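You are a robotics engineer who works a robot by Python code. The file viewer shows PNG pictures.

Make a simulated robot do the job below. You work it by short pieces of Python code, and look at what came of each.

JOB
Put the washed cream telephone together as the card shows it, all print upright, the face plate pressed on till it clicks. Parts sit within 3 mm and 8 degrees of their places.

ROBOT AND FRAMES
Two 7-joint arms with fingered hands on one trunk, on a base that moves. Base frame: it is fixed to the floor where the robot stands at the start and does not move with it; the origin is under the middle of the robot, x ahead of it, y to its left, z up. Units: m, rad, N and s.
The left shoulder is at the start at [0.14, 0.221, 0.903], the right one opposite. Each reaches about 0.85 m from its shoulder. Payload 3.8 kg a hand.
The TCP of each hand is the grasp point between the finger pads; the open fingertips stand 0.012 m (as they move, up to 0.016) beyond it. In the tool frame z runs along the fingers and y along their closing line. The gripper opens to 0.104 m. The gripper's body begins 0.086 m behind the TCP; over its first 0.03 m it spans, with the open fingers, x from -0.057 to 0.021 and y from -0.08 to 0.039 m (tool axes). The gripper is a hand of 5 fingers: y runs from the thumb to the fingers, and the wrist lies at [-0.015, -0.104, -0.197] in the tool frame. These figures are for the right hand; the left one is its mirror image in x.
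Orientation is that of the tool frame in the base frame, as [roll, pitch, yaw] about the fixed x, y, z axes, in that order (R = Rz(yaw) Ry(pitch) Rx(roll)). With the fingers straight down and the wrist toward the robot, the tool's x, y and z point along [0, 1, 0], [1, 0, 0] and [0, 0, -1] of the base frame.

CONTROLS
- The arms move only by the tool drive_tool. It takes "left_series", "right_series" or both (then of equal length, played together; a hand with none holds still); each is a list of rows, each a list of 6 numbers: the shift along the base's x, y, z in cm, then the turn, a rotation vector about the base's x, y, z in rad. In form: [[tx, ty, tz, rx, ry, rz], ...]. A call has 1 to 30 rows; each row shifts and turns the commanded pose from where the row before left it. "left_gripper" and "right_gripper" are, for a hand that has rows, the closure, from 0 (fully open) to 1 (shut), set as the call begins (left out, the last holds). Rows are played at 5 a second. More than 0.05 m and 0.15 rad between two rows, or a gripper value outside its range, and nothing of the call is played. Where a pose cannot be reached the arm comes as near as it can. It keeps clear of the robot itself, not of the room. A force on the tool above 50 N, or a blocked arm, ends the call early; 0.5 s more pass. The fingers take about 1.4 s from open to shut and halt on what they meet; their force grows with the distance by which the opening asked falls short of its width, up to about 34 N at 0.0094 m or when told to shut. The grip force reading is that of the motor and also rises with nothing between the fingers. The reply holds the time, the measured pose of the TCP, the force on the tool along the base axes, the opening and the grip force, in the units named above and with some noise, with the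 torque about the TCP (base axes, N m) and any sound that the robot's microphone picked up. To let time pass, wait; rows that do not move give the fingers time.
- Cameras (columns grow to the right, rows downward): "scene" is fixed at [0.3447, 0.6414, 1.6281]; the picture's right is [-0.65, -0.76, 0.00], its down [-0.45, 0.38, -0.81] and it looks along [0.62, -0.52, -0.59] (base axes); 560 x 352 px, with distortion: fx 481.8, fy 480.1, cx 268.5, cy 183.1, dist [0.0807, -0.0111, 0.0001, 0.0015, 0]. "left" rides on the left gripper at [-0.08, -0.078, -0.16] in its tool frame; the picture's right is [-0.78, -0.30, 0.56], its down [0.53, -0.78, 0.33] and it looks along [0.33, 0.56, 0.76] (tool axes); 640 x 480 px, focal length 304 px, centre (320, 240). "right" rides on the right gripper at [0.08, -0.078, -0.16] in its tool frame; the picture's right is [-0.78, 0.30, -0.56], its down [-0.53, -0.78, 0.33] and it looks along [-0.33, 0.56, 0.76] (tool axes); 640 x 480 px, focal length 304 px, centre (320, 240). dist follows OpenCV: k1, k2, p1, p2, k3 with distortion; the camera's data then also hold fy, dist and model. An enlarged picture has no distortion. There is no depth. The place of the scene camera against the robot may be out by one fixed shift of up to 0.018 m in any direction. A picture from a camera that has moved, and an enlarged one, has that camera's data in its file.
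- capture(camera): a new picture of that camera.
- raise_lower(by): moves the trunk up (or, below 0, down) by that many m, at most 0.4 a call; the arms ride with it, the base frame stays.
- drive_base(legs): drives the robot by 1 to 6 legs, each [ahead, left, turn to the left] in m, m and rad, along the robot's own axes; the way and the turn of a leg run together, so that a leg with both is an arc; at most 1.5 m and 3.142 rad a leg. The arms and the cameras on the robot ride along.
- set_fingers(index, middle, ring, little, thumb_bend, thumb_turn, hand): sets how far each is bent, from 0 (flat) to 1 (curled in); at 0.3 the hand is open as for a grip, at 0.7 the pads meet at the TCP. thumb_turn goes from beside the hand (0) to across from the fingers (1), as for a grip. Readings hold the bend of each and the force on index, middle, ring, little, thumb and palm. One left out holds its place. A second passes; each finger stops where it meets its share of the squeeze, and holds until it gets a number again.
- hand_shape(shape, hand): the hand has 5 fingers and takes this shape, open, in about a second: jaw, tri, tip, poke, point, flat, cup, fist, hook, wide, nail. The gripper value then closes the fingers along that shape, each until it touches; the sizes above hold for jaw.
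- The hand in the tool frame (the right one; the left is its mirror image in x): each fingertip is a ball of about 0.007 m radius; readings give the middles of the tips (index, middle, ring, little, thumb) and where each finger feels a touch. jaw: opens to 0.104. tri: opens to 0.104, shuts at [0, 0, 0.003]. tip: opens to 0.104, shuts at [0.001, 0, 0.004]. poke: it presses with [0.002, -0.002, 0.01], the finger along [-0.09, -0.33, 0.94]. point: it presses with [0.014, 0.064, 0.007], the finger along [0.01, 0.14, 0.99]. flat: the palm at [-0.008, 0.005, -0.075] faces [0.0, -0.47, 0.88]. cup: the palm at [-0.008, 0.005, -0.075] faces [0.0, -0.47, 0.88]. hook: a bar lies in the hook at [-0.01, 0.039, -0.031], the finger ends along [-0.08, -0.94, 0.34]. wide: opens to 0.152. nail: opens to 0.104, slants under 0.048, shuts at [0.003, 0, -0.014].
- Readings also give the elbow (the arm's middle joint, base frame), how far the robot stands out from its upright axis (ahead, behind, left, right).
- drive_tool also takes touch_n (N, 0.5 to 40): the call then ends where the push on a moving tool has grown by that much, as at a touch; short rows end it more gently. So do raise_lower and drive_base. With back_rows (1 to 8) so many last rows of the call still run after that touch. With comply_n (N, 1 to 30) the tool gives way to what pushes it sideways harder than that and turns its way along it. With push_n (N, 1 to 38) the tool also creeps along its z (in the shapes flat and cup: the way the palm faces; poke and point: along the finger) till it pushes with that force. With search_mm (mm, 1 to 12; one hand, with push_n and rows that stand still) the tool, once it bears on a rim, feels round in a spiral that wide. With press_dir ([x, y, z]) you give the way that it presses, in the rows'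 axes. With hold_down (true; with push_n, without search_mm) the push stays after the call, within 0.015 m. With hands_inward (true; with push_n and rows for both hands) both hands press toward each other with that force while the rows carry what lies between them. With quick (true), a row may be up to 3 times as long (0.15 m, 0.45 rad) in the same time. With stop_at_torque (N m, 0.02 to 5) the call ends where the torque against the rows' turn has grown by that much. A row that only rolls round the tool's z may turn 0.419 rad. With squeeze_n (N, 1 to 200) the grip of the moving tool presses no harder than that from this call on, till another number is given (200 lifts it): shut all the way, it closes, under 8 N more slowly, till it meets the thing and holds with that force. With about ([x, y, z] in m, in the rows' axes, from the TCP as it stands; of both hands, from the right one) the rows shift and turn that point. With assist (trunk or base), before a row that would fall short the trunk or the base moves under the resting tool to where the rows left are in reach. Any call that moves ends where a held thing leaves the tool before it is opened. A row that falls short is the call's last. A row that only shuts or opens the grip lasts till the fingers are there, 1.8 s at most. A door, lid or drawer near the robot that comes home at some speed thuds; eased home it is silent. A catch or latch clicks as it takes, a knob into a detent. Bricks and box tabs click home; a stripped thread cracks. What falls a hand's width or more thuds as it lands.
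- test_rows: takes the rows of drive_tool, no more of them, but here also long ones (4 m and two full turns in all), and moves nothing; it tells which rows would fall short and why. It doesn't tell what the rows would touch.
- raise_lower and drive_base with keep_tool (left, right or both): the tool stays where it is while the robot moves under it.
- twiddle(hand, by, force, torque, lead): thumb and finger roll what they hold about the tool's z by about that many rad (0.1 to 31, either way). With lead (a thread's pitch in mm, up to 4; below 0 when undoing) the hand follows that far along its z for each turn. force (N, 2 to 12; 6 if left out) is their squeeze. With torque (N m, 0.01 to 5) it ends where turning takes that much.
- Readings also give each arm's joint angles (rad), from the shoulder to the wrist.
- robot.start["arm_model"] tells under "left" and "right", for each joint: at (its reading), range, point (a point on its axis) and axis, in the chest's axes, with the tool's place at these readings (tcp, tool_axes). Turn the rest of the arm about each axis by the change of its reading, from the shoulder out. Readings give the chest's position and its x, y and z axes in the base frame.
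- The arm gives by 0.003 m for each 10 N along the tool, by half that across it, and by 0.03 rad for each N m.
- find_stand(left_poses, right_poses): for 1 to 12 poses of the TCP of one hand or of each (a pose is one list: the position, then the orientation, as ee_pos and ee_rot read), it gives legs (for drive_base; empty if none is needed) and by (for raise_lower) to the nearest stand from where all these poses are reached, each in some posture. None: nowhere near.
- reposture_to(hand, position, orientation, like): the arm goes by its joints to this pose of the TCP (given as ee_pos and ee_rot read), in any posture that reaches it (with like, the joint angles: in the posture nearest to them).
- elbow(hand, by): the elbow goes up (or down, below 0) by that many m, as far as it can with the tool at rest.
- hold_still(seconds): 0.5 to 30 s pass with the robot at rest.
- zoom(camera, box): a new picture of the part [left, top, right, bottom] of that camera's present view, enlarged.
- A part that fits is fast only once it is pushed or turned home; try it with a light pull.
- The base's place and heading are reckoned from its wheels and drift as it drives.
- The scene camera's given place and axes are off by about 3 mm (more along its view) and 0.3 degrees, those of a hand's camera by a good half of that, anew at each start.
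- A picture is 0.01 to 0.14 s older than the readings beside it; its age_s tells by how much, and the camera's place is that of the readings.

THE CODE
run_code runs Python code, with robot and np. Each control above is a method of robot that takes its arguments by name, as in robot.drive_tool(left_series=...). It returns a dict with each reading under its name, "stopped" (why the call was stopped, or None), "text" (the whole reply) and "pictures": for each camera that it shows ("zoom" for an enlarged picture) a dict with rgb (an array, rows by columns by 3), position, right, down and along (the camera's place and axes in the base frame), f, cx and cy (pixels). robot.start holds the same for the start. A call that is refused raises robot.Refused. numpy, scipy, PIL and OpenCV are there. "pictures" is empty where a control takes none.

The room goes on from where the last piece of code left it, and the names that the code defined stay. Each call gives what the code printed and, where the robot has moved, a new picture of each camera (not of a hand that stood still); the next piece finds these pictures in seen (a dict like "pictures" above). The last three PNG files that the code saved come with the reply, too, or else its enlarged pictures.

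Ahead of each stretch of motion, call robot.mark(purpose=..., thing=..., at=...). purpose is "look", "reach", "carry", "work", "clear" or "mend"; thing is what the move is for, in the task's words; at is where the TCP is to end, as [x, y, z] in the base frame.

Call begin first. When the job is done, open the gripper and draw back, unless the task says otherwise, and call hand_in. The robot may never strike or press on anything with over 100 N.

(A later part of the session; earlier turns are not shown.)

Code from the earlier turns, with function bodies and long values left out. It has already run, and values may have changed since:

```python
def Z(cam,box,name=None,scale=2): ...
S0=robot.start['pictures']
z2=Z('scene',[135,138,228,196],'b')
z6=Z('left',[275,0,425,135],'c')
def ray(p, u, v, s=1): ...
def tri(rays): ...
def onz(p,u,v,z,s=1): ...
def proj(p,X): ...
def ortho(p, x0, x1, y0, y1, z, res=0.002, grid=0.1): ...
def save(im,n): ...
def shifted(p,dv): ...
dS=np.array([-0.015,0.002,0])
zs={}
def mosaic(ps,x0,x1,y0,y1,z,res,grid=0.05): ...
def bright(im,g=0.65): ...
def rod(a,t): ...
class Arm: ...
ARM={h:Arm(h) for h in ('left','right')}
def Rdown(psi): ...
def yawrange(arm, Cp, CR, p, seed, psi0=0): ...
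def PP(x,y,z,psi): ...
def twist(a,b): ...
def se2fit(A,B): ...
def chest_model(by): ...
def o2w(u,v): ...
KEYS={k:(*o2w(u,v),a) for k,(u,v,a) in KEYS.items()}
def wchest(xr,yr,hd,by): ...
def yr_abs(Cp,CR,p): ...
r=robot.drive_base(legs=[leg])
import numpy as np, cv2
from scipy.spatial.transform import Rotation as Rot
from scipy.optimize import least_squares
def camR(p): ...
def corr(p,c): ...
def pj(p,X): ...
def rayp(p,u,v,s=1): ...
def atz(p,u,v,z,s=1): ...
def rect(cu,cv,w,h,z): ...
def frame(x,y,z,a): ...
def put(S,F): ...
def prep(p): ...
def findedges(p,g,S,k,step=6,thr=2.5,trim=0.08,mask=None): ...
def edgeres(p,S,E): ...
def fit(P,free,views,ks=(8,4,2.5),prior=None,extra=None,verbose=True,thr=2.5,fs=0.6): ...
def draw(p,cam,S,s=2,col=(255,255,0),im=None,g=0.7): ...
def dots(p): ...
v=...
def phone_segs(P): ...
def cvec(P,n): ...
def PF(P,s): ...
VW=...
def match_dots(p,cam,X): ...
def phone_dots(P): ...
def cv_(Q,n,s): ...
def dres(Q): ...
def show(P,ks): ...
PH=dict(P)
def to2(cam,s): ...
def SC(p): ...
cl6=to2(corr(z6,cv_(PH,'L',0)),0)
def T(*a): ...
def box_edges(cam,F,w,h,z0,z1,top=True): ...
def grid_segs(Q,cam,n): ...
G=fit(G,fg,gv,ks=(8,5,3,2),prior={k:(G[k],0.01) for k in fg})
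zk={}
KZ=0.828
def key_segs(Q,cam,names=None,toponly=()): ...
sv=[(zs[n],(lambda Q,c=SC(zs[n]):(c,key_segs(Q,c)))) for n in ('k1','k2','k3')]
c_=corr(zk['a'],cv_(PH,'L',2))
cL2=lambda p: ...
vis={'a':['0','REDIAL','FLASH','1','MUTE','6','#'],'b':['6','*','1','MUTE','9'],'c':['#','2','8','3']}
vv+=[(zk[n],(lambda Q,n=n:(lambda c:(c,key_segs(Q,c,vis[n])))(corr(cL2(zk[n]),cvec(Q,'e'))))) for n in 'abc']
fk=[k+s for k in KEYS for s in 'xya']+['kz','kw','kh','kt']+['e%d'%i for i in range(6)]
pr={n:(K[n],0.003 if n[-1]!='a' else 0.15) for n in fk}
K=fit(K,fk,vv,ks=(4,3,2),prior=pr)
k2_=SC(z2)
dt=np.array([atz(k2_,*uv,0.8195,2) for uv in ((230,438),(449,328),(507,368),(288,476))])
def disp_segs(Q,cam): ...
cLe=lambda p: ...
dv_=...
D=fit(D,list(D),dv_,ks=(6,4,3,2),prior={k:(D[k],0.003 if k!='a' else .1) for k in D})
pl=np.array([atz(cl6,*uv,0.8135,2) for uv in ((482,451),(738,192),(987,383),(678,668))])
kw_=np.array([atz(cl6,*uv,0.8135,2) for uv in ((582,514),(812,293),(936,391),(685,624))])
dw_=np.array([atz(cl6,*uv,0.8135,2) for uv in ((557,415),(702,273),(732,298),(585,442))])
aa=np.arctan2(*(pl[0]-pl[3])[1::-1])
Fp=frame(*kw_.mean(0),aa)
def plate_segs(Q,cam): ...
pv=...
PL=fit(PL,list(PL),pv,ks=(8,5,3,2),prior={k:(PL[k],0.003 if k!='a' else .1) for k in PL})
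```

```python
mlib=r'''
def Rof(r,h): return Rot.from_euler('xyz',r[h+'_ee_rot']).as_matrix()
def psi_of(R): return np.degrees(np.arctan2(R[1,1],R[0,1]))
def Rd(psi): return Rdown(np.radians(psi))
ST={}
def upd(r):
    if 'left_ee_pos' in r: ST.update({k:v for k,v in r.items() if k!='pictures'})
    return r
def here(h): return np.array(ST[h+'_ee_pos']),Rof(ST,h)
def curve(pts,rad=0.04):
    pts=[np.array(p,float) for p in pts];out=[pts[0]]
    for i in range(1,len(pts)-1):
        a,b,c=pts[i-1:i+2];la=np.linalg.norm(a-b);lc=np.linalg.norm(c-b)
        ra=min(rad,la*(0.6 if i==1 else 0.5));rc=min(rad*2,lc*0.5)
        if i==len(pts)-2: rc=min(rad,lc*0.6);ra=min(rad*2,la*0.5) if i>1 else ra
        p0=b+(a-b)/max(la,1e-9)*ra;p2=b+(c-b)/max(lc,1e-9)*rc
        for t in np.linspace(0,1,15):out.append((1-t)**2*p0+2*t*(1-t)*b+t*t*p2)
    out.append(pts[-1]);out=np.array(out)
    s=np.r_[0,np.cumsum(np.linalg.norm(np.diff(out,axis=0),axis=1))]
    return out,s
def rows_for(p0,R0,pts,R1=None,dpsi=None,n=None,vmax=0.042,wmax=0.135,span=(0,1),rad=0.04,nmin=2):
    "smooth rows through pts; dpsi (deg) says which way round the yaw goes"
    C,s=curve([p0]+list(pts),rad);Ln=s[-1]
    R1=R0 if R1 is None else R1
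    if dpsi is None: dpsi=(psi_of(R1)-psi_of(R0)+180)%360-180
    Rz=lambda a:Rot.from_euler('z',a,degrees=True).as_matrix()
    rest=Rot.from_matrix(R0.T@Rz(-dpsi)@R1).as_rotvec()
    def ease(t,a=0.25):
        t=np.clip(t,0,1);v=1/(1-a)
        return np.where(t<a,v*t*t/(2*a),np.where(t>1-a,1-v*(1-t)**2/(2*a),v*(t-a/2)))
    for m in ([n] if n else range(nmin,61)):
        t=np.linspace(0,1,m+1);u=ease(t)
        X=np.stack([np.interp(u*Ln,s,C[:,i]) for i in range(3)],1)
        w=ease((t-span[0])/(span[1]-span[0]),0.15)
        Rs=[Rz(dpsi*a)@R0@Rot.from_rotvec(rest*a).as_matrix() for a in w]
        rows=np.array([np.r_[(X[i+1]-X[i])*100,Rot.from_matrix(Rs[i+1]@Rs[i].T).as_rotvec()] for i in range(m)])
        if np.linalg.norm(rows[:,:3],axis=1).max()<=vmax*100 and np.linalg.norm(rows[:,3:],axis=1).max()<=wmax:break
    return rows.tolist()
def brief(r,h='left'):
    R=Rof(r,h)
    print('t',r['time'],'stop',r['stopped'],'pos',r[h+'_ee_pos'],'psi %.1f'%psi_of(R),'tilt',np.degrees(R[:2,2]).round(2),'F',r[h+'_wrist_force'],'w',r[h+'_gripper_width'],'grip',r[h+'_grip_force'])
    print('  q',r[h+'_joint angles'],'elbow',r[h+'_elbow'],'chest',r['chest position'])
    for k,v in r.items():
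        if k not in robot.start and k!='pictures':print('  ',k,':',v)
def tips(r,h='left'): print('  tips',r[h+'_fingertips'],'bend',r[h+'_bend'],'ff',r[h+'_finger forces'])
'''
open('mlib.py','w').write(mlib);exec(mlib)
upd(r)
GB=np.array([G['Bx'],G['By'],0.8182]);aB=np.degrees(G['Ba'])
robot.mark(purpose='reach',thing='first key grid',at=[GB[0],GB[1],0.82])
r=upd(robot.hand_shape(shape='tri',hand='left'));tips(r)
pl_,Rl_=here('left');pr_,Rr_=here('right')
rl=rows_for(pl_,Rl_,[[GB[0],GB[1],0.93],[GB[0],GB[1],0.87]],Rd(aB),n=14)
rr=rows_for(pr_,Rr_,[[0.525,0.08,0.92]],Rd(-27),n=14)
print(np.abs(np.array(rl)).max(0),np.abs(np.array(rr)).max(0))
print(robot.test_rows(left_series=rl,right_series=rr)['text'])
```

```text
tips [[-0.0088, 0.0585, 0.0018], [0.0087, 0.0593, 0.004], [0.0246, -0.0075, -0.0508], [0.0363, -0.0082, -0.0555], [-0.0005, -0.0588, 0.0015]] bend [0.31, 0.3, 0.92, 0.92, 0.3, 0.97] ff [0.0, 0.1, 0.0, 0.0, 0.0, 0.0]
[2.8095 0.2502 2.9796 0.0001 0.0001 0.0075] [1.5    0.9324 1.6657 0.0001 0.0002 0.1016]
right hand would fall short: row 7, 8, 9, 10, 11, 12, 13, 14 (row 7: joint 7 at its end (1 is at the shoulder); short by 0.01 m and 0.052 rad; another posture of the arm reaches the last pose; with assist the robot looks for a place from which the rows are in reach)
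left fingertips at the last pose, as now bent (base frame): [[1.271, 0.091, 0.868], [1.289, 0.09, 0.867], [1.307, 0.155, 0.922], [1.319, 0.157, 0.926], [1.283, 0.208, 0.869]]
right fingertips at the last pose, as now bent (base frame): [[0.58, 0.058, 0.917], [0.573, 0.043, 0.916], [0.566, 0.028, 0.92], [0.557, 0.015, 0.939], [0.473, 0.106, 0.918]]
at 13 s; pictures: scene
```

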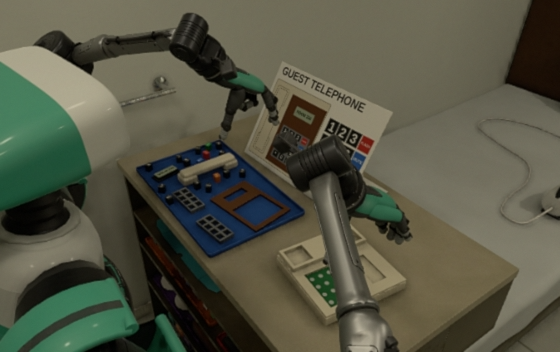

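```python
def cam_in_tool(h,p,r):
    R=Rof(r,h);return R.T@(p['position']-np.array(r[h+'_ee_pos'])),R.T@camR(p)
CT={h:cam_in_tool(h,S0[h],robot.start) for h in ('left','right')}
print(CT)
def cam_at(h,pos,R):
    t,Rc=CT[h];Rw=R@Rc;return dict(position=np.array(pos)+R@t,right=Rw[:,0],down=Rw[:,1],along=Rw[:,2],f=303.8,cx=320.,cy=240.)
def chest(): return np.array(ST['chest position']),Rot.from_matrix(np.array(ST['chest axes']).T).as_matrix()
F2=PF(PH,2);kc=F2[1]+[0,0,0.01]
Cp_,CR_=chest();q0=np.array(ST['right_joint angles'])
cp=np.array([0.50,0.16,1.04])
for ps in (-85,-75,-65,-55):
  for tl in (10,20,30):
    R=Rot.from_rotvec(np.radians(tl)*np.array([-0.25,-0.97,0])).as_matrix()@Rd(ps)
    pos=cp-R@CT['right'][0];c_=cam_at('right',pos,R)
    q,e=ARM['right'].ik(CR_.T@(pos-Cp_),CR_.T@R,q0,100)
    print(ps,tl,pos.round(3),pj(c_,kc).round(),q.round(2),round(e,4),(pos+R@[0,0.066,0]).round(3))
```

```text
{'left': (array([-0.0811, -0.0773, -0.162 ]), array([[-0.776 ,  0.5357,  0.3329],
       [-0.297 , -0.776 ,  0.5564],
       [ 0.5564,  0.3329,  0.7613]])), 'right': (array([ 0.0804, -0.0778, -0.1618]), array([[-0.7764, -0.5345, -0.334 ],
       [ 0.2948, -0.7763,  0.5572],
       [-0.5571,  0.3342,  0.7602]]))}
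-85 10 [0.455 0.068 0.872] [[-286.  -21.]] [ 1.65  1.29 -1.7   1.55 -1.57  0.66 -2.97] 0.0264 [0.46  0.003 0.876]
-85 20 [0.483 0.061 0.871] [[-154.  111.]] [ 1.24  1.29 -1.24  1.56 -1.52  0.65 -2.97] 0.0344 [ 0.488 -0.005  0.878]
-85 30 [0.512 0.054 0.875] [[-65. 201.]] [ 0.46  1.12 -0.27  1.55 -1.65  0.81 -2.97] 0.0901 [ 0.515 -0.011  0.886]
-75 10 [0.47  0.057 0.875] [[-137.  -14.]] [ 1.83  1.28 -1.91  1.61 -1.61  0.59 -2.97] 0.0602 [ 0.487 -0.007  0.881]
-75 20 [0.498 0.05  0.877] [[-65. 101.]] [ 1.49  1.28 -1.53  1.62 -1.54  0.56 -2.97] 0.0644 [ 0.513 -0.014  0.888]
-75 30 [0.525 0.043 0.884] [[-11. 187.]] [ 0.68  1.19 -0.57  1.62 -1.62  0.69 -2.97] 0.0913 [ 0.538 -0.02   0.9  ]
-65 10 [0.487 0.048 0.878] [[-24.   1.]] [ 2.05  1.22 -2.19  1.68 -1.63  0.47 -2.97] 0.0977 [ 0.515 -0.011  0.886]
-65 20 [0.514 0.041 0.884] [[ 10. 100.]] [ 1.62  1.27 -1.68  1.69 -1.62  0.49 -2.97] 0.0937 [ 0.54  -0.018  0.898]
-65 30 [0.54  0.035 0.894] [[ 38. 180.]] [ 1.29  1.28 -1.32  1.7  -1.54  0.46 -2.97] 0.1011 [ 0.563 -0.024  0.915]
-55 10 [0.506 0.043 0.882] [[63. 21.]] [ 2.28  1.07 -2.54  1.74 -1.61  0.26 -2.97] 0.1095 [ 0.543 -0.011  0.891]
-55 20 [0.532 0.036 0.89 ] [[ 73. 106.]] [ 2.05  1.19 -2.24  1.76 -1.62  0.26 -2.97] 0.1308 [ 0.567 -0.017  0.908]
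-55 30 [0.556 0.03  0.903] [[ 81. 179.]] [ 1.6   1.26 -1.68  1.78 -1.63  0.32 -2.97] 0.1251 [ 0.588 -0.022  0.928]
at 13 s; pictures: none, as the robot has not moved
```

```python
A=ARM['right']
def rpose(q):
    x,R,P_,_=A.fk(q);return Cp_+CR_@x,CR_@R,Cp_+P_@CR_.T
HP=np.array([[0,0.07,0.005],[0,-0.065,0.005],[-0.05,0.07,0],[0.02,0.07,-0.05],[-0.05,0.07,-0.05],[0.08,-0.078,-0.16]])
def cost(q,el,az):
    pos,R,P_=rpose(q);c_=cam_at('right',pos,R);uv=pj(c_,kc)[0];d=(c_['position']-kc)@F2[0];dist=np.linalg.norm(d)
    H=pos+HP@R.T;hd=np.linalg.norm((H-kc)[:,:2],axis=1)
    return np.r_[(dist-0.36)/0.02,(np.degrees(np.arcsin(d[2]/dist))-el)/3,(np.degrees(np.arctan2(d[1],d[0]))-az)/6,
      np.maximum(0,np.abs(uv-[170,200])-[70,120])/10,np.maximum(0,0.22-hd)/0.01,np.maximum(0,0.87-H[:,2])/0.01,np.maximum(0,np.abs(q-A.rg.mean(1))-(A.rg[:,1]-A.rg[:,0])/2+0.25)/0.03,(q-q0)*0.7]
for el,az in ((32,-5),(38,-10),(32,-25)):
    s=least_squares(cost,q0,args=(el,az));pos,R,P_=rpose(s.x);c_=cam_at('right',pos,R);d=(c_['position']-kc)@F2[0]
    print(round(s.cost,1),s.x.round(2),'pos',pos.round(3),'z',R[:,2].round(2),'y',R[:,1].round(2),'uv',pj(c_,kc).round(),'cam',d.round(3),'elbow',P_[3].round(2),'wrist',P_[5].round(2))
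    pr_,Rr_=here('right');rv=Rot.from_matrix(R@Rr_.T).as_rotvec();print(rv)
    print(robot.test_rows(right_series=rows_for(pr_,Rr_,[pos],R,n=14))['text'][:300])
```

```text
3.2 [ 0.44  1.1  -0.32  1.69 -1.44  0.72 -2.76] pos [0.579 0.083 0.899] z [ 0.74 -0.17 -0.65] y [-0.2  -0.98  0.03] uv [[ 99. 322.]] cam [ 0.295 -0.051  0.22 ] elbow [0.42 0.55 1.01] wrist [0.44 0.22 1.01]
[-0.1613 -0.8516 -0.0786]
every row is in reach
right fingertips at the last pose, as now bent (base frame): [[0.574, 0.025, 0.904], [0.564, 0.025, 0.891], [0.55, 0.028, 0.88], [0.527, 0.035, 0.881], [0.594, 0.14, 0.897]]
0.8 [ 1.53  1.38 -1.65  1.77 -1.11  0.4  -2.75] pos [0.586 0.091 0.904] z [ 0.7  -0.16 -0.7 ] y [-0.22 -0.98 -0.  ] uv [[ 99. 312.]] cam [ 0.279 -0.056  0.231] elbow [0.4  0.54 1.12] wrist [0.46 0.23 1.03]
[-0.1328 -0.7926 -0.1057]
every row is in reach
right fingertips at the last pose, as now bent (base frame): [[0.58, 0.032, 0.907], [0.569, 0.034, 0.895], [0.555, 0.037, 0.885], [0.532, 0.044, 0.887], [0.601, 0.147, 0.904]]
0.7 [ 1.7   1.53 -2.    1.99 -1.83 -0.02 -2.16] pos [0.593 0.125 0.891] z [ 0.67 -0.37 -0.64] y [-0.3  -0.93  0.22] uv [[100. 304.]] cam [ 0.275 -0.131  0.193] elbow [0.39 0.58 1.12] wrist [0.48 0.3  0.98]
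[-0.3794 -0.7884 -0.0937]
every row is in reach
right fingertips at the last pose, as now bent (base frame): [[0.583, 0.069, 0.907], [0.571, 0.069, 0.894], [0.557, 0.071, 0.884], [0.535, 0.081, 0.885], [0.613, 0.179, 0.878]]
at 13 s; pictures: scene
```

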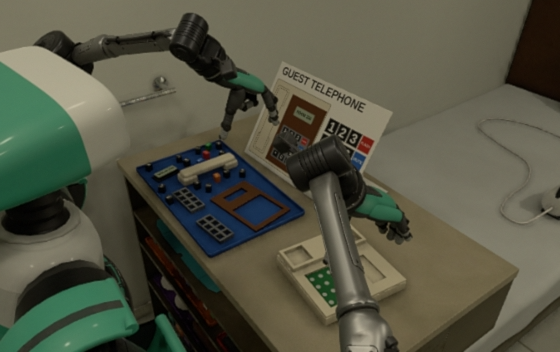

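```python
pl_,Rl_=here('left');pr_,Rr_=here('right')
RP=np.array([0.572,0.078,0.90]);RR=Rot.from_rotvec([-0.1613,-0.8516,-0.0786]).as_matrix()@Rr_
rl=rows_for(pl_,Rl_,[[GB[0],GB[1],0.91],[GB[0],GB[1],0.85]],Rd(aB),n=14,rad=0.05)
rr=rows_for(pr_,Rr_,[RP],RR,n=14)
print(robot.test_rows(left_series=rl,right_series=rr)['text'][:200])
r=upd(robot.drive_tool(left_series=rl,right_series=rr,left_gripper=0.42));brief(r);tips(r);brief(r,'right')
CMD=dict(p=np.array([GB[0],GB[1],0.85]),R=Rd(aB))
print(CMD['p'],aB)
```

```text
every row is in reach
left fingertips at the last pose, as now bent (base frame): [[1.271, 0.091, 0.848], [1.289, 0.09, 0.847], [1.307, 0.155, 0.902], [1.319, 0.157, 0.906], [1.283, 0.208, 0.849]]
rig
t 16.7 stop None pos [1.282, 0.1476, 0.8515] psi -91.3 tilt [0.18 0.26] F [-0.1, -0.8, 0.3] w 0.0587 grip 0.1
  q [1.929, 1.82, -2.021, 2.152, 1.028, -0.827, 0.613] elbow [1.417, 0.5513, 1.1162] chest [0.9099, 0.6042, 1.1418]
   left joints allow a turn about the tool's z of : [3.316, -2.443]
   right joints allow a turn about the tool's z of : [0.0, 0.0]
  tips [[-0.0085, 0.0378, 0.0045], [0.0076, 0.0369, 0.003], [0.0251, -0.007, -0.0544], [0.037, -0.0078, -0.0626], [-0.0001, -0.0383, 0.0024]] bend [0.47, 0.47, 0.95, 0.96, 0.48, 1.0] ff [0.0, 0.1, 0.0, 0.1, 0.0, 0.0]
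t 16.7 stop None pos [0.5726, 0.0754, 0.9005] psi -102.0 tilt [42.45 -9.91] F [0.5, -0.6, -0.2] w 0.1039 grip 0.1
  q [1.216, 1.33, -1.323, 1.648, -0.916, 0.443, -2.993] elbow [0.3989, 0.528, 1.0952] chest [0.9099, 0.6042, 1.1418]
   left joints allow a turn about the tool's z of : [3.316, -2.443]
   right joints allow a turn about the tool's z of : [0.0, 0.0]
[1.2813 0.149  0.85  ] -91.08410450353543
at 17 s; pictures: scene, right, left
```

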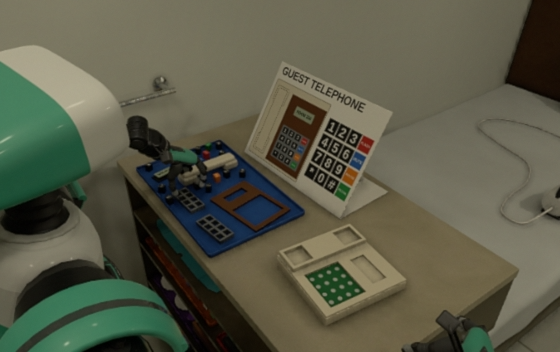

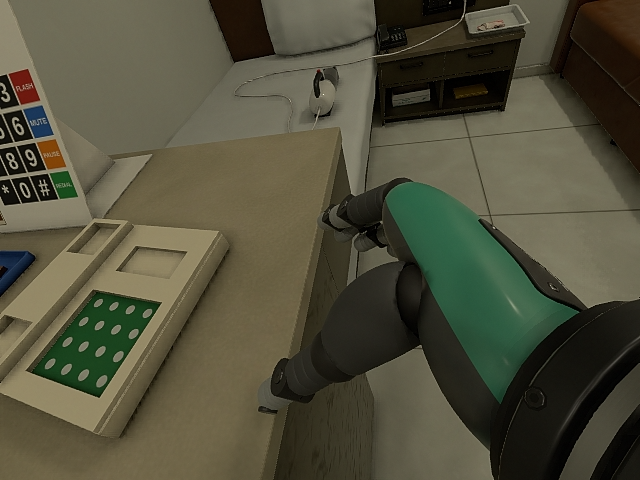

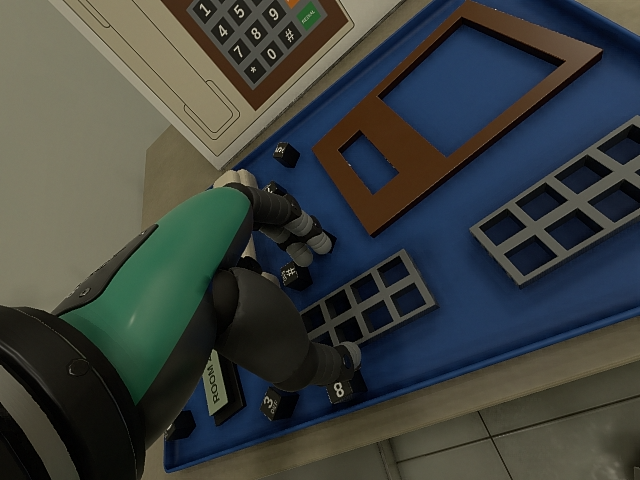

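```python
for h in ('left','right'): print(cam_in_tool(h,r['pictures'][h],r))
za=Z('left',[270,220,450,380],'a')
cam=corr(za,cvec(PH,'L'))
Gd=dict(G);Gd.update(gw=0.101,gh=0.0436,gt=0.012,cw=0.019,ch=0.016,gpv=0.022,gz=0.8182)
v=[(za,lambda Q:(cam,grid_segs(Q,cam,'B')))]
Gd=fit(Gd,['Bx','By','Ba','gz'],v,ks=(12,8,4,2));show(Gd,['Bx','By','Ba','gz'])
im=draw(za,*v[0][1](Gd))
p_,R_=here('left')
for t in ST['left_fingertips']:
    X=p_+R_@np.array(t);u=(pj(cam,X)[0]+0.5)*2;rr_=2*cam['f']*0.007/((X-cam['position'])@cam['along']);cv2.circle(im,tuple(u.astype(int).tolist()),int(rr_),(255,0,0),1)
save(im,'a')
```

```text
Traceback (most recent call last):
  File "code30", line 1, in <module>
    for h in ('left','right'): print(cam_in_tool(h,r['pictures'][h],r))
                                                   ~~~~~~~~~~~~~^^^
KeyError: 'left'
at 17 s; pictures: none, as the robot has not moved
```

```python
print(r['pictures'].keys())
for h in ('left','right'): print(cam_in_tool(h,seen[h],r))
za=Z('left',[270,220,450,380],'a')
cam=corr(za,cvec(PH,'L'))
Gd=dict(G);Gd.update(gw=0.101,gh=0.0436,gt=0.012,cw=0.019,ch=0.016,gpv=0.022,gz=0.8182)
v=[(za,lambda Q:(cam,grid_segs(Q,cam,'B')))]
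Gd=fit(Gd,['Bx','By','Ba','gz'],v,ks=(12,8,4,2));show(Gd,['Bx','By','Ba','gz'])
im=draw(za,*v[0][1](Gd))
def drawtips(im,cam,s=2):
    p_,R_=here('left')
    for t in ST['left_fingertips']:
        X=p_+R_@np.array(t);u=(pj(cam,X)[0]+0.5)*s;rr_=s*cam['f']*0.007/((X-cam['position'])@cam['along'])
        if np.abs(u).max()<5000 and rr_>0:cv2.circle(im,tuple(u.astype(int).tolist()),int(rr_),(255,0,0),1)
    return im
save(drawtips(im,cam),'a')
```

```text
dict_keys([])
(array([-0.0806, -0.0779, -0.1619]), array([[-0.7765,  0.5354,  0.3324],
       [-0.2962, -0.7756,  0.5574],
       [ 0.5562,  0.3344,  0.7608]]))
(array([ 0.0806, -0.078 , -0.1619]), array([[-0.7766, -0.5335, -0.3352],
       [ 0.2942, -0.7775,  0.5559],
       [-0.5571,  0.3331,  0.7607]]))
[(501, 0.11)]
{'Bx': (1280.74, 0.06), 'By': (151.81, 0.07), 'Ba': (-1588.04, 0.99), 'gz': (818.78, 0.18)}
at 17 s; pictures: a.png
```

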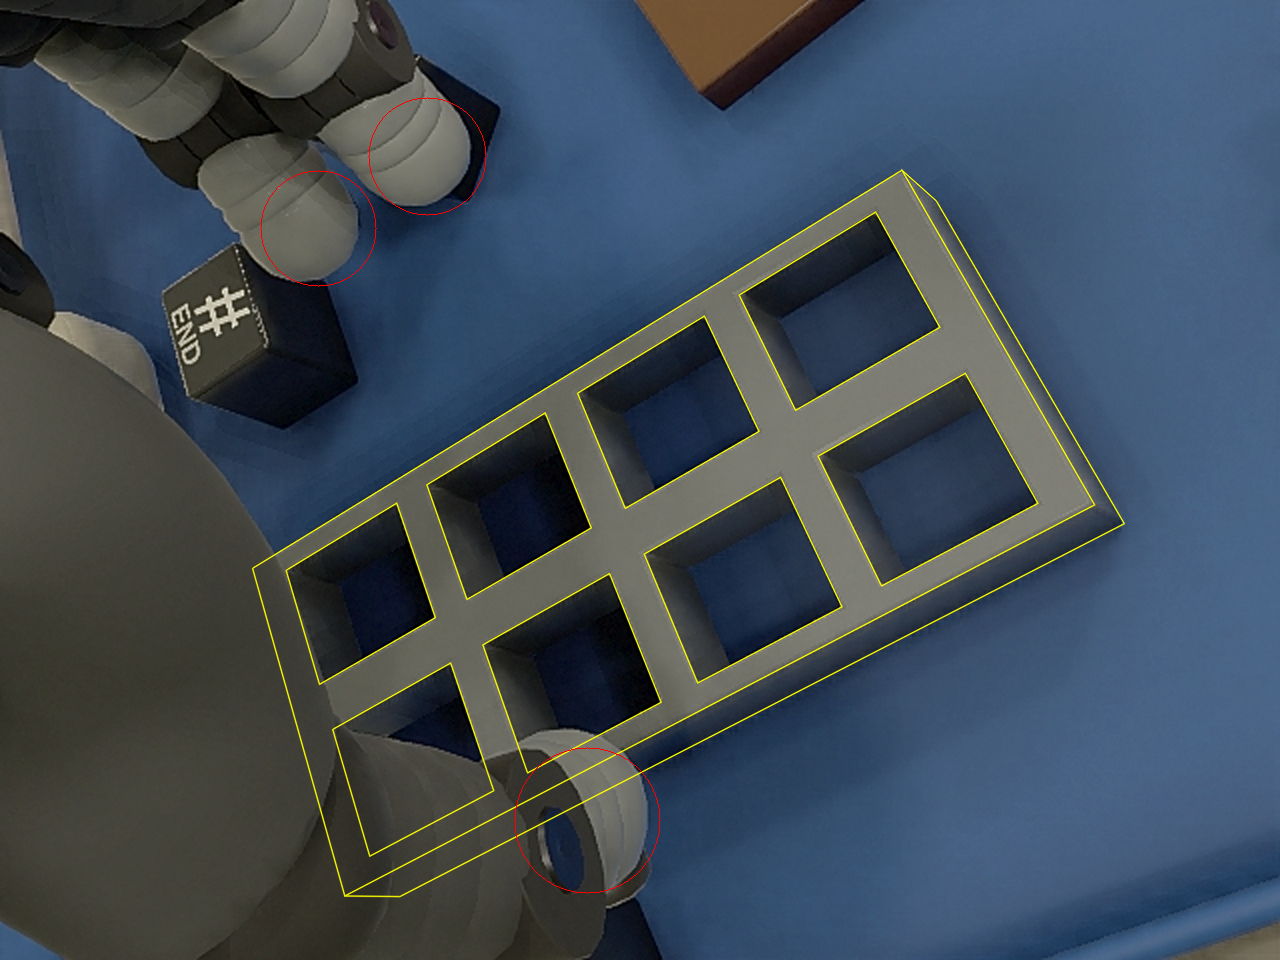

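```python
rows=[[-0.07,0.2,-1.2,0,0,0.002],[-0.06,0.17,-1.2,0,0,0.002]]
r=upd(robot.drive_tool(left_series=rows));brief(r)
rows=[[0,0,-0.3,0,0,0]]*2+[[0,0,-0.15,0,0,0]]*6
r=upd(robot.drive_tool(left_series=rows,touch_n=2.0));brief(r);tips(r)
```

```text
t 17.5 stop None pos [1.2803, 0.1522, 0.8292] psi -90.9 tilt [0.06 0.15] F [0.1, -0.6, -0.3] w 0.0587 grip 0.0
  q [1.909, 1.813, -2.068, 2.15, 0.96, -0.78, 0.67] elbow [1.418, 0.5451, 1.1125] chest [0.9107, 0.6028, 1.1405]
   left joints allow a turn about the tool's z of : [3.316, -2.269]
t 19.7 stop stopped in row 8 (left hand): the force on the tool changed by as much as was asked; the commanded pose now lies on the row's line, as far along as the tool got pos [1.2801, 0.1535, 0.8171] psi -91.0 tilt [0.17 0.03] F [0.0, 0.1, 2.2] w 0.0595 grip 0.1
  q [1.888, 1.799, -2.093, 2.138, 0.916, -0.742, 0.709] elbow [1.4179, 0.5461, 1.112] chest [0.9104, 0.6031, 1.1405]
   left_touch : [None, [0.0109, 0.0362, 0.0121], None, None, None]
   left joints allow a turn about the tool's z of : [3.316, -2.269]
   stopped in row 8 (left hand) : the force on the tool changed by as much as was asked; the commanded pose now lies on the row's line, as far along as the tool got
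  tips [[-0.0085, 0.0378, 0.0045], [0.0089, 0.0363, 0.0042], [0.0251, -0.007, -0.0544], [0.037, -0.0078, -0.0626], [-0.0001, -0.0383, 0.0024]] bend [0.47, 0.47, 0.95, 0.96, 0.48, 1.0] ff [0.0, 1.8, 0.0, 0.0, 0.1, 0.0]
at 20 s; pictures: scene, left
```

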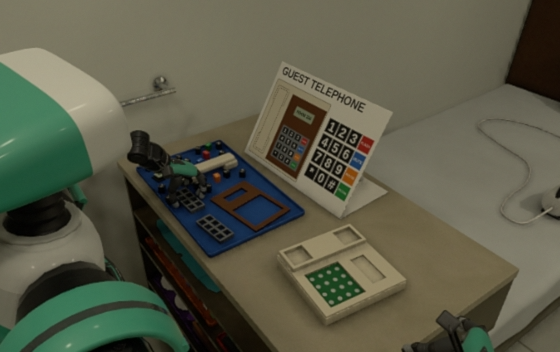

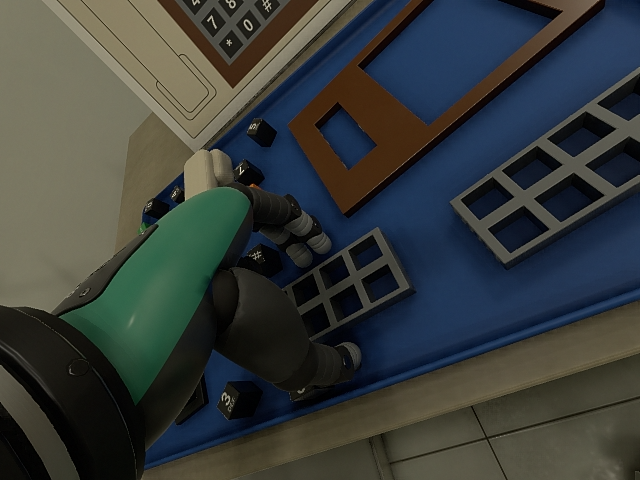

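```python
T0={'left':(np.array([-0.0808,-0.0776,-0.1619]),Rot.from_matrix(cam_in_tool('left',seen['left'],r)[1]).as_matrix())}
print(cam_in_tool('left',seen['left'],r))
zb=Z('left',[270,210,450,370])
cam=corr(zb,cvec(PH,'L'))
v=[(zb,lambda Q:(cam,grid_segs(Q,cam,'B')))]
Gd2=fit(Gd,['Bx','By','Ba','gz'],v,ks=(12,8,4,2));show(Gd2,['Bx','By','Ba','gz'])
p_,R_=here('left');print('grid top centre in tool',R_.T@(np.array([Gd2['Bx'],Gd2['By'],Gd2['gz']])-p_))
im=drawtips(draw(zb,*v[0][1](Gd2)),cam);save(im,'a')
```

```text
(array([-0.0788, -0.0761, -0.1594]), array([[-0.7773,  0.5329,  0.3345],
       [-0.294 , -0.7777,  0.5557],
       [ 0.5562,  0.3336,  0.7611]]))
[(467, 0.13)]
{'Bx': (1282.92, 0.06), 'By': (151.65, 0.08), 'Ba': (-1587.85, 1.12), 'gz': (817.91, 0.15)}
grid top centre in tool [ 0.0029  0.0018 -0.0008]
at 20 s; pictures: a.png
```

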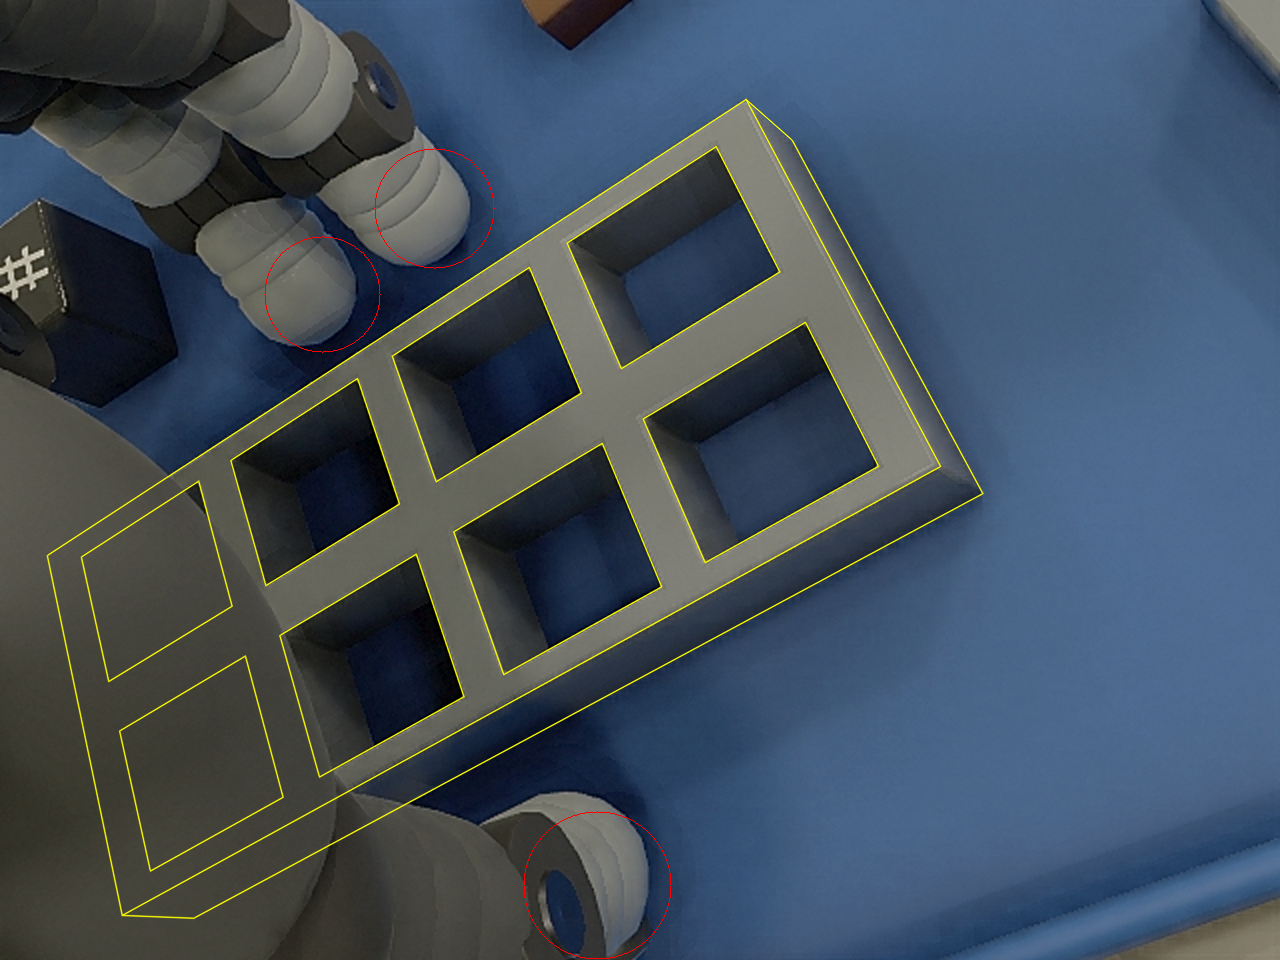

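```python
r=upd(robot.drive_tool(left_series=[[0,0.0,0.1,0,0,0]]))
r=upd(robot.drive_tool(left_series=[[0,0,0,0,0,0]],left_gripper=1.0,squeeze_n=8));brief(r);tips(r)
TC={'left':[np.array([-0.080,-0.078,-0.160]),T0['left'][1]]}
def camT(p,pos,R,h='left'):
    t,Rc=TC[h];q={k:p[k] for k in ('rgb','f','cx','cy')};Rw=R@Rc
    q['position']=np.array(pos)+R@t;q['right'],q['down'],q['along']=Rw.T;return q
BP=np.array([1.28,0.1527,0.8181]);BR=Rd(-90.9)
zb2=Z('left',[270,210,450,370])
for z_ in (zb,zb2):
    cam=camT(z_,BP-([0,0,0.001] if z_ is zb else 0),BR)
    v=[(z_,lambda Q:(cam,grid_segs(Q,cam,'B')))]
    Gd2=fit(Gd,['Bx','By','Ba','gz'],v,ks=(12,8,4,2));show(Gd2,['Bx','By','Ba','gz'])
print('grid top centre in tool',BR.T@(np.array([Gd2['Bx'],Gd2['By'],Gd2['gz']])-BP))
def drawtips(im,cam,p_,R_,s=2):
    for t in ST['left_fingertips']:
        X=p_+R_@np.array(t);u=(pj(cam,X)[0]+0.5)*s;rr_=s*cam['f']*0.007/((X-cam['position'])@cam['along'])
        if np.abs(u).max()<5000 and rr_>0:cv2.circle(im,tuple(u.astype(int).tolist()),int(rr_),(255,0,0),1)
    return im
save(drawtips(draw(zb2,*v[0][1](Gd2)),cam,BP,BR),'a')
```

```text
t 21.9 stop None pos [1.2815, 0.1519, 0.8169] psi -90.9 tilt [0.18 0.26] F [-0.3, 0.0, 0.1] w 0.0407 grip 7.3
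  q [1.888, 1.803, -2.086, 2.138, 0.927, -0.745, 0.698] elbow [1.4182, 0.5477, 1.1145] chest [0.9107, 0.6028, 1.1405]
   left_mean force : [0.07, -0.14, 0.17]
   left_touch : [[-0.0077, 0.0211, 0.0046], [0.0088, 0.0203, 0.0031], None, None, [-0.0003, -0.0221, 0.0036]]
   right_mean force : [0.01, -0.16, -0.26]
   left joints allow a turn about the tool's z of : [3.316, -2.269]
  tips [[-0.0078, 0.0254, 0.0041], [0.0082, 0.0253, 0.0025], [0.0248, -0.0066, -0.0607], [0.036, -0.0072, -0.0662], [0.0003, -0.0286, 0.0032]] bend [0.55, 0.56, 0.98, 0.99, 0.54, 1.0] ff [3.5, 3.5, 0.0, 0.0, 7.0, 0.0]
[(466, 0.13)]
{'Bx': (1281.12, 0.06), 'By': (152.38, 0.08), 'Ba': (-1586.1, 1.13), 'gz': (817.37, 0.15)}
[(463, 0.2)]
{'Bx': (1279.24, 0.06), 'By': (152.97, 0.08), 'Ba': (-1586.84, 1.2), 'gz': (817.91, 0.16)}
grid top centre in tool [-0.0008 -0.0003  0.0002]
at 22 s; pictures: scene, left, a.png
```

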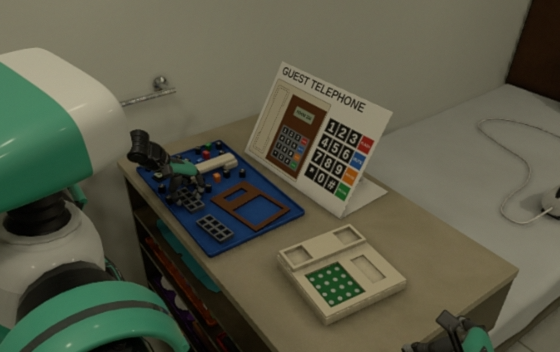

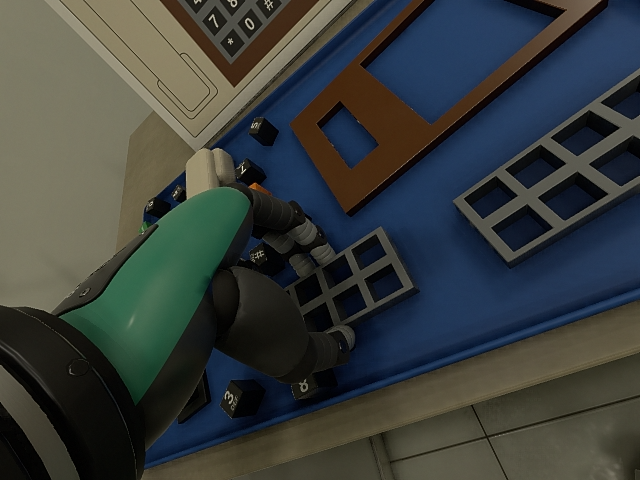

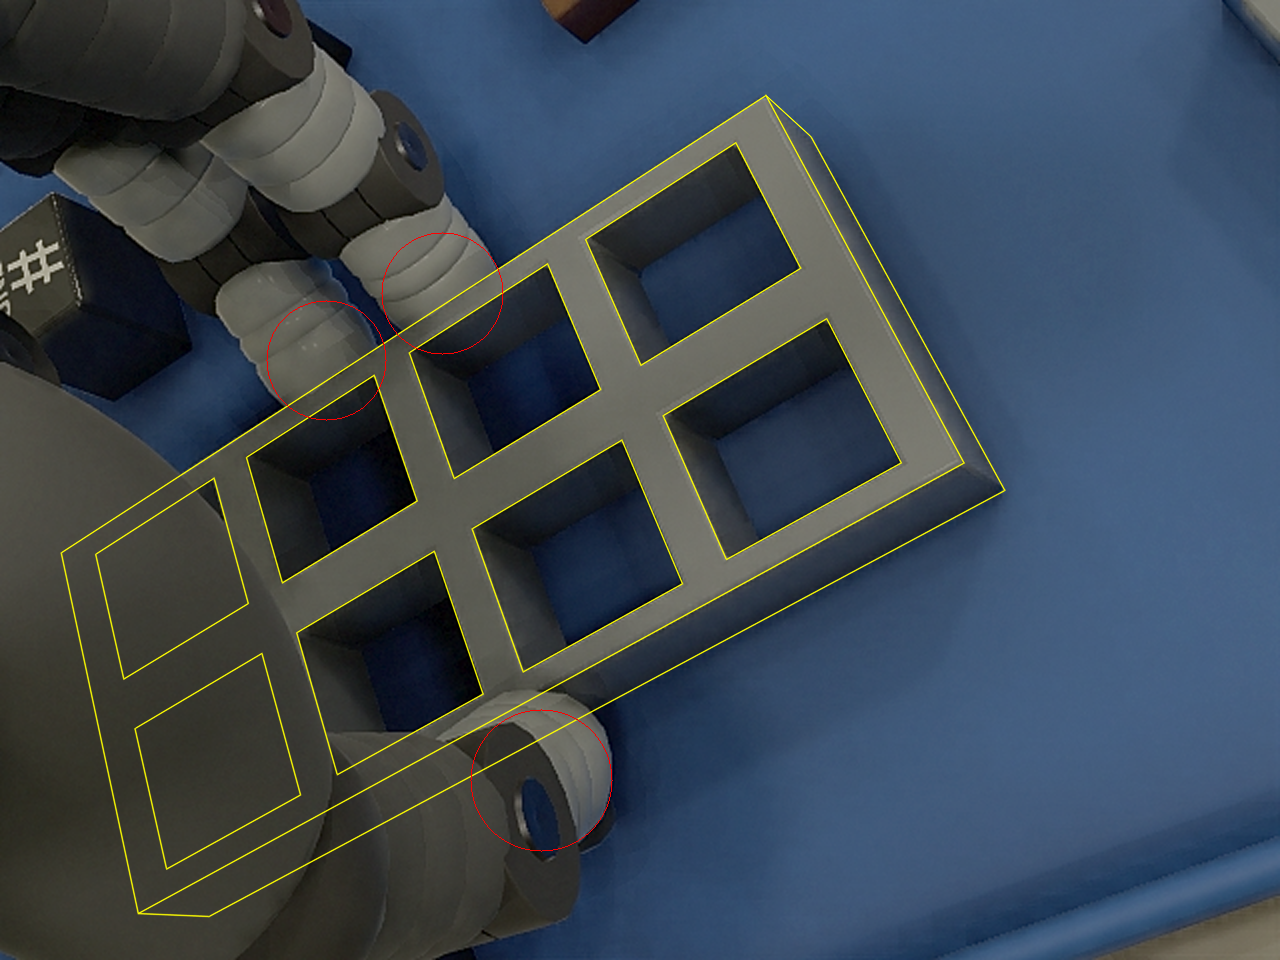

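```python
def go(pts,R1=None,dpsi=None,test=True,show_=True,**kw):
    "move the left hand through pts; keeps the believed pose"
    global BP,BR
    rk={k:kw.pop(k) for k in ('n','vmax','wmax','span','rad','nmin') if k in kw}
    R1=BR if R1 is None else R1
    rows=rows_for(BP,BR,pts,R1,dpsi,**rk)
    if test and len(rows)>3:
        t=robot.test_rows(left_series=rows[:30])['text']
        if not t.startswith('every row'): print('NOT MOVED:',t[:400]);return None
    for i in range(0,len(rows),30):
        r=upd(robot.drive_tool(left_series=rows[i:i+30],**kw))
    if r['stopped'] is None: BP=np.array(pts[-1],float);BR=R1
    else: BP,BR=here('left')
    if show_: print('rows',len(rows),end=' ');brief(r)
    return r
aP=np.degrees(PH['a2']);F2=PF(PH,2)
def W(u,v,z): return F2[1]+F2[0]@np.array([u,v,z])
off=np.array([-0.0008,-0.0003,0.0002]);Rt=Rd(aP)
tg=W(0,-0.0205,0.018)-Rt@off;print(tg)
robot.mark(purpose='carry',thing='first key grid',at=list(tg-[0,0,0.009]))
r=go([[BP[0],BP[1],0.895],[tg[0],tg[1],0.895],tg],Rt,span=(0.15,0.85),rad=0.04)
tips(r)
```

```text
[0.8122 0.0936 0.8521]
rows 18 t 26.1 stop None pos [0.8133, 0.0944, 0.849] psi -100.8 tilt [-0.09 -0.19] F [0.0, -0.1, -0.4] w 0.0382 grip 8.5
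  q [1.763, 0.33, -1.85, 1.716, 0.887, -1.196, 1.529] elbow [1.1622, 0.2462, 1.1345] chest [0.9113, 0.6015, 1.1375]
   left_touch : [[-0.0087, 0.0215, 0.003], [0.0089, 0.0208, 0.0044], None, None, [0.0013, -0.0218, 0.0035]]
   left joints allow a turn about the tool's z of : [2.443, -1.92]
  tips [[-0.0078, 0.0254, 0.0041], [0.009, 0.026, 0.0036], [0.0247, -0.0047, -0.0658], [0.0371, -0.0055, -0.0716], [0.0008, -0.0285, 0.0033]] bend [0.56, 0.55, 1.0, 1.0, 0.55, 1.0] ff [3.1, 3.8, 0.0, 0.0, 7.0, 0.1]
at 26 s; pictures: scene, left
```

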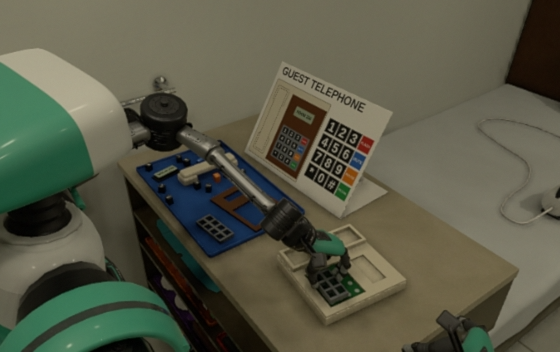

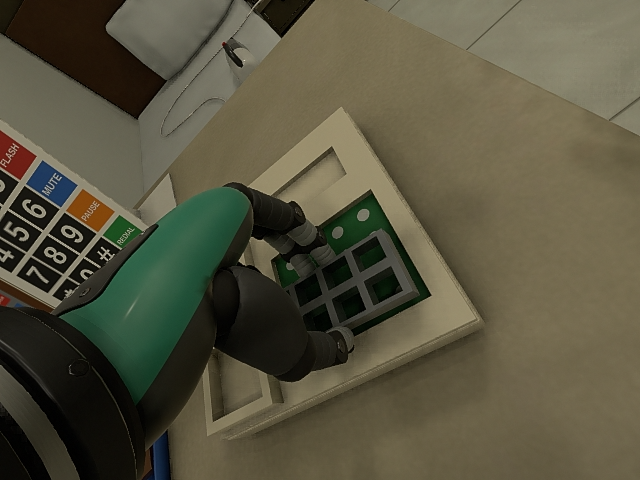

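```python
lib2=r'''
def toP(cam):
    "camera given in the reckoned frame -> phone frame"
    q={k:cam[k] for k in ('rgb','f','cx','cy')};q['position']=(cam['position']-F2[1])@F2[0]
    for k in ('right','down','along'):q[k]=cam[k]@F2[0]
    return q
def about(cam,c,X0):
    "camera shifted by c[:3] and turned by c[3:] about the point X0 (world axes)"
    R=Rot.from_rotvec(c[3:]).as_matrix();q=dict(cam);q['position']=X0+R@(cam['position']-X0)+c[:3]
    for k in ('right','down','along'):q[k]=R@cam[k]
    return q
def pose6(Q,n): return Rot.from_euler('xyz',[Q[n+'rx'],Q[n+'ry'],Q[n+'a']]).as_matrix(),np.array([Q[n+'u'],Q[n+'v'],Q[n+'z']])
def hidden(cam,X,boxes=(),balls=(),eps=0.0004):
    o=cam['position'];d=X-o;h=np.zeros(len(X),bool)
    for F,lo,hi in boxes:
        oo=(o-F[1])@F[0];dd=d@F[0];dd=np.where(np.abs(dd)<1e-9,1e-9,dd)
        t1=(np.array(lo)+eps-oo)/dd;t2=(np.array(hi)-eps-oo)/dd
        tn=np.minimum(t1,t2).max(1);tf=np.maximum(t1,t2).min(1);h|=(tn<tf)&(tn<0.999)&(tf>0)
    L=np.linalg.norm(d,axis=1)
    for c,rad in balls:
        t=np.clip(((c-o)@d.T)/L**2,0,1);h|=np.linalg.norm(o+t[:,None]*d-c,axis=1)<rad
    return h
def chop(S,m):
    "cut segments into pieces about m long"
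    out=[]
    for a,b in S:
        n=max(1,int(round(np.linalg.norm(b-a)/m)));t=np.linspace(0,1,n+1)[:,None];Pn=a+(b-a)*t;out.append(np.stack([Pn[:-1],Pn[1:]],1))
    return np.concatenate(out)
def visible(cam,S,boxes,balls):
    h=hidden(cam,S[:,0]*0.9+S[:,1]*0.1,boxes,balls)|hidden(cam,S[:,0]*0.1+S[:,1]*0.9,boxes,balls)|hidden(cam,S.mean(1),boxes,balls)
    return ~h
def handballs(pos,R):
    t=np.array(ST['left_fingertips']);B=[]
    for i in range(4):
        if t[i,2]>-0.03:
            kn=np.array([t[i,0],0.6*t[i,1]+0.028,-0.045]);ba=np.array([t[i,0]*0.5+0.003,0.025,-0.085])
            B+=[(t[i]+(kn-t[i])*a,0.0085+0.003*a) for a in np.linspace(0,1,8)]+[(kn+(ba-kn)*a,0.013) for a in np.linspace(0,1,5)]
        else: B+=[(t[i],0.012),(t[i]+[0,0.02,0.005],0.012)]
    kn=np.array([0,0.4*t[4,1]-0.028,-0.04]);ba=np.array([0,-0.04,-0.095])
    B+=[(t[4]+(kn-t[4])*a,0.0095+0.005*a) for a in np.linspace(0,1,8)]+[(kn+(ba-kn)*a,0.016+0.007*a) for a in np.linspace(0,1,6)]
    B+=[(np.array([0.015,-0.01,-0.11]),0.04),(np.array([0.015,-0.05,-0.14]),0.04)]
    return [(pos+R@c,r_) for c,r_ in B]
I3=np.eye(3);FI=(I3,np.zeros(3))
def zoomat(camname,cam_full,X,half,name=None):
    u=pj(cam_full,X)[0];H,Wd=(352,560) if camname=='scene' else (480,640);hh=half*H/Wd
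    x=float(np.clip(u[0],half,Wd-half));y=float(np.clip(u[1],hh,H-hh))
    return Z(camname,[int(x-half),int(y-hh),int(x+half),int(y+hh)],name)
def full(h): return dict(rgb=None,f=303.8,cx=320.,cy=240.)
'''
open('vlib2.py','w').write(lib2);exec(lib2)
# deck outline from the earlier pictures
O=dict(u0=-0.1355,u1=0.0644,v0=-0.0655,v1=0.141)
def deck(Q): return rect((Q['u0']+Q['u1'])/2,(Q['v0']+Q['v1'])/2,Q['u1']-Q['u0'],Q['v1']-Q['v0'],0)[:3]
ov=[(p,(lambda Q,c=corr(p,cv_(PH,n,s)),s=s:(c,put(deck(Q),PF(PH,s))))) for p,n,s in VW]
O=fit(O,['u1','v0','v1'],ov,ks=(5,3,1.5));show(O,['u1','v0','v1'])
PHS=chop(np.concatenate([phone_segs(PH),deck(O)]),0.012)
CRADLE=(FI,[PH['cu']-PH['cw']/2,PH['cv']-PH['ch']/2,0],[PH['cu']+PH['cw']/2,PH['cv']+PH['ch']/2,PH['cz']])
zL=zoomat('left',camT(full('left'),BP,BR),W(0.01,0,0),125,'a')
cR=robot.capture(camera='right')['pictures']['right']
zR=zoomat('right',cR,W(0,0.005,0),95,'b')
```

```text
[(120, 0.14), (113, 0.11), (96, 0.09), (117, 0.12), (85, 0.11), (90, 0.28), (30, 0.17), (35, 0.19), (14, 0.44), (59, 0.18), (30, 0.19)]
{'u1': (64.78, 0.05), 'v0': (-65.79, 0.05), 'v1': (141.66, 0.07)}
at 26 s; pictures: a.png, b.png
```

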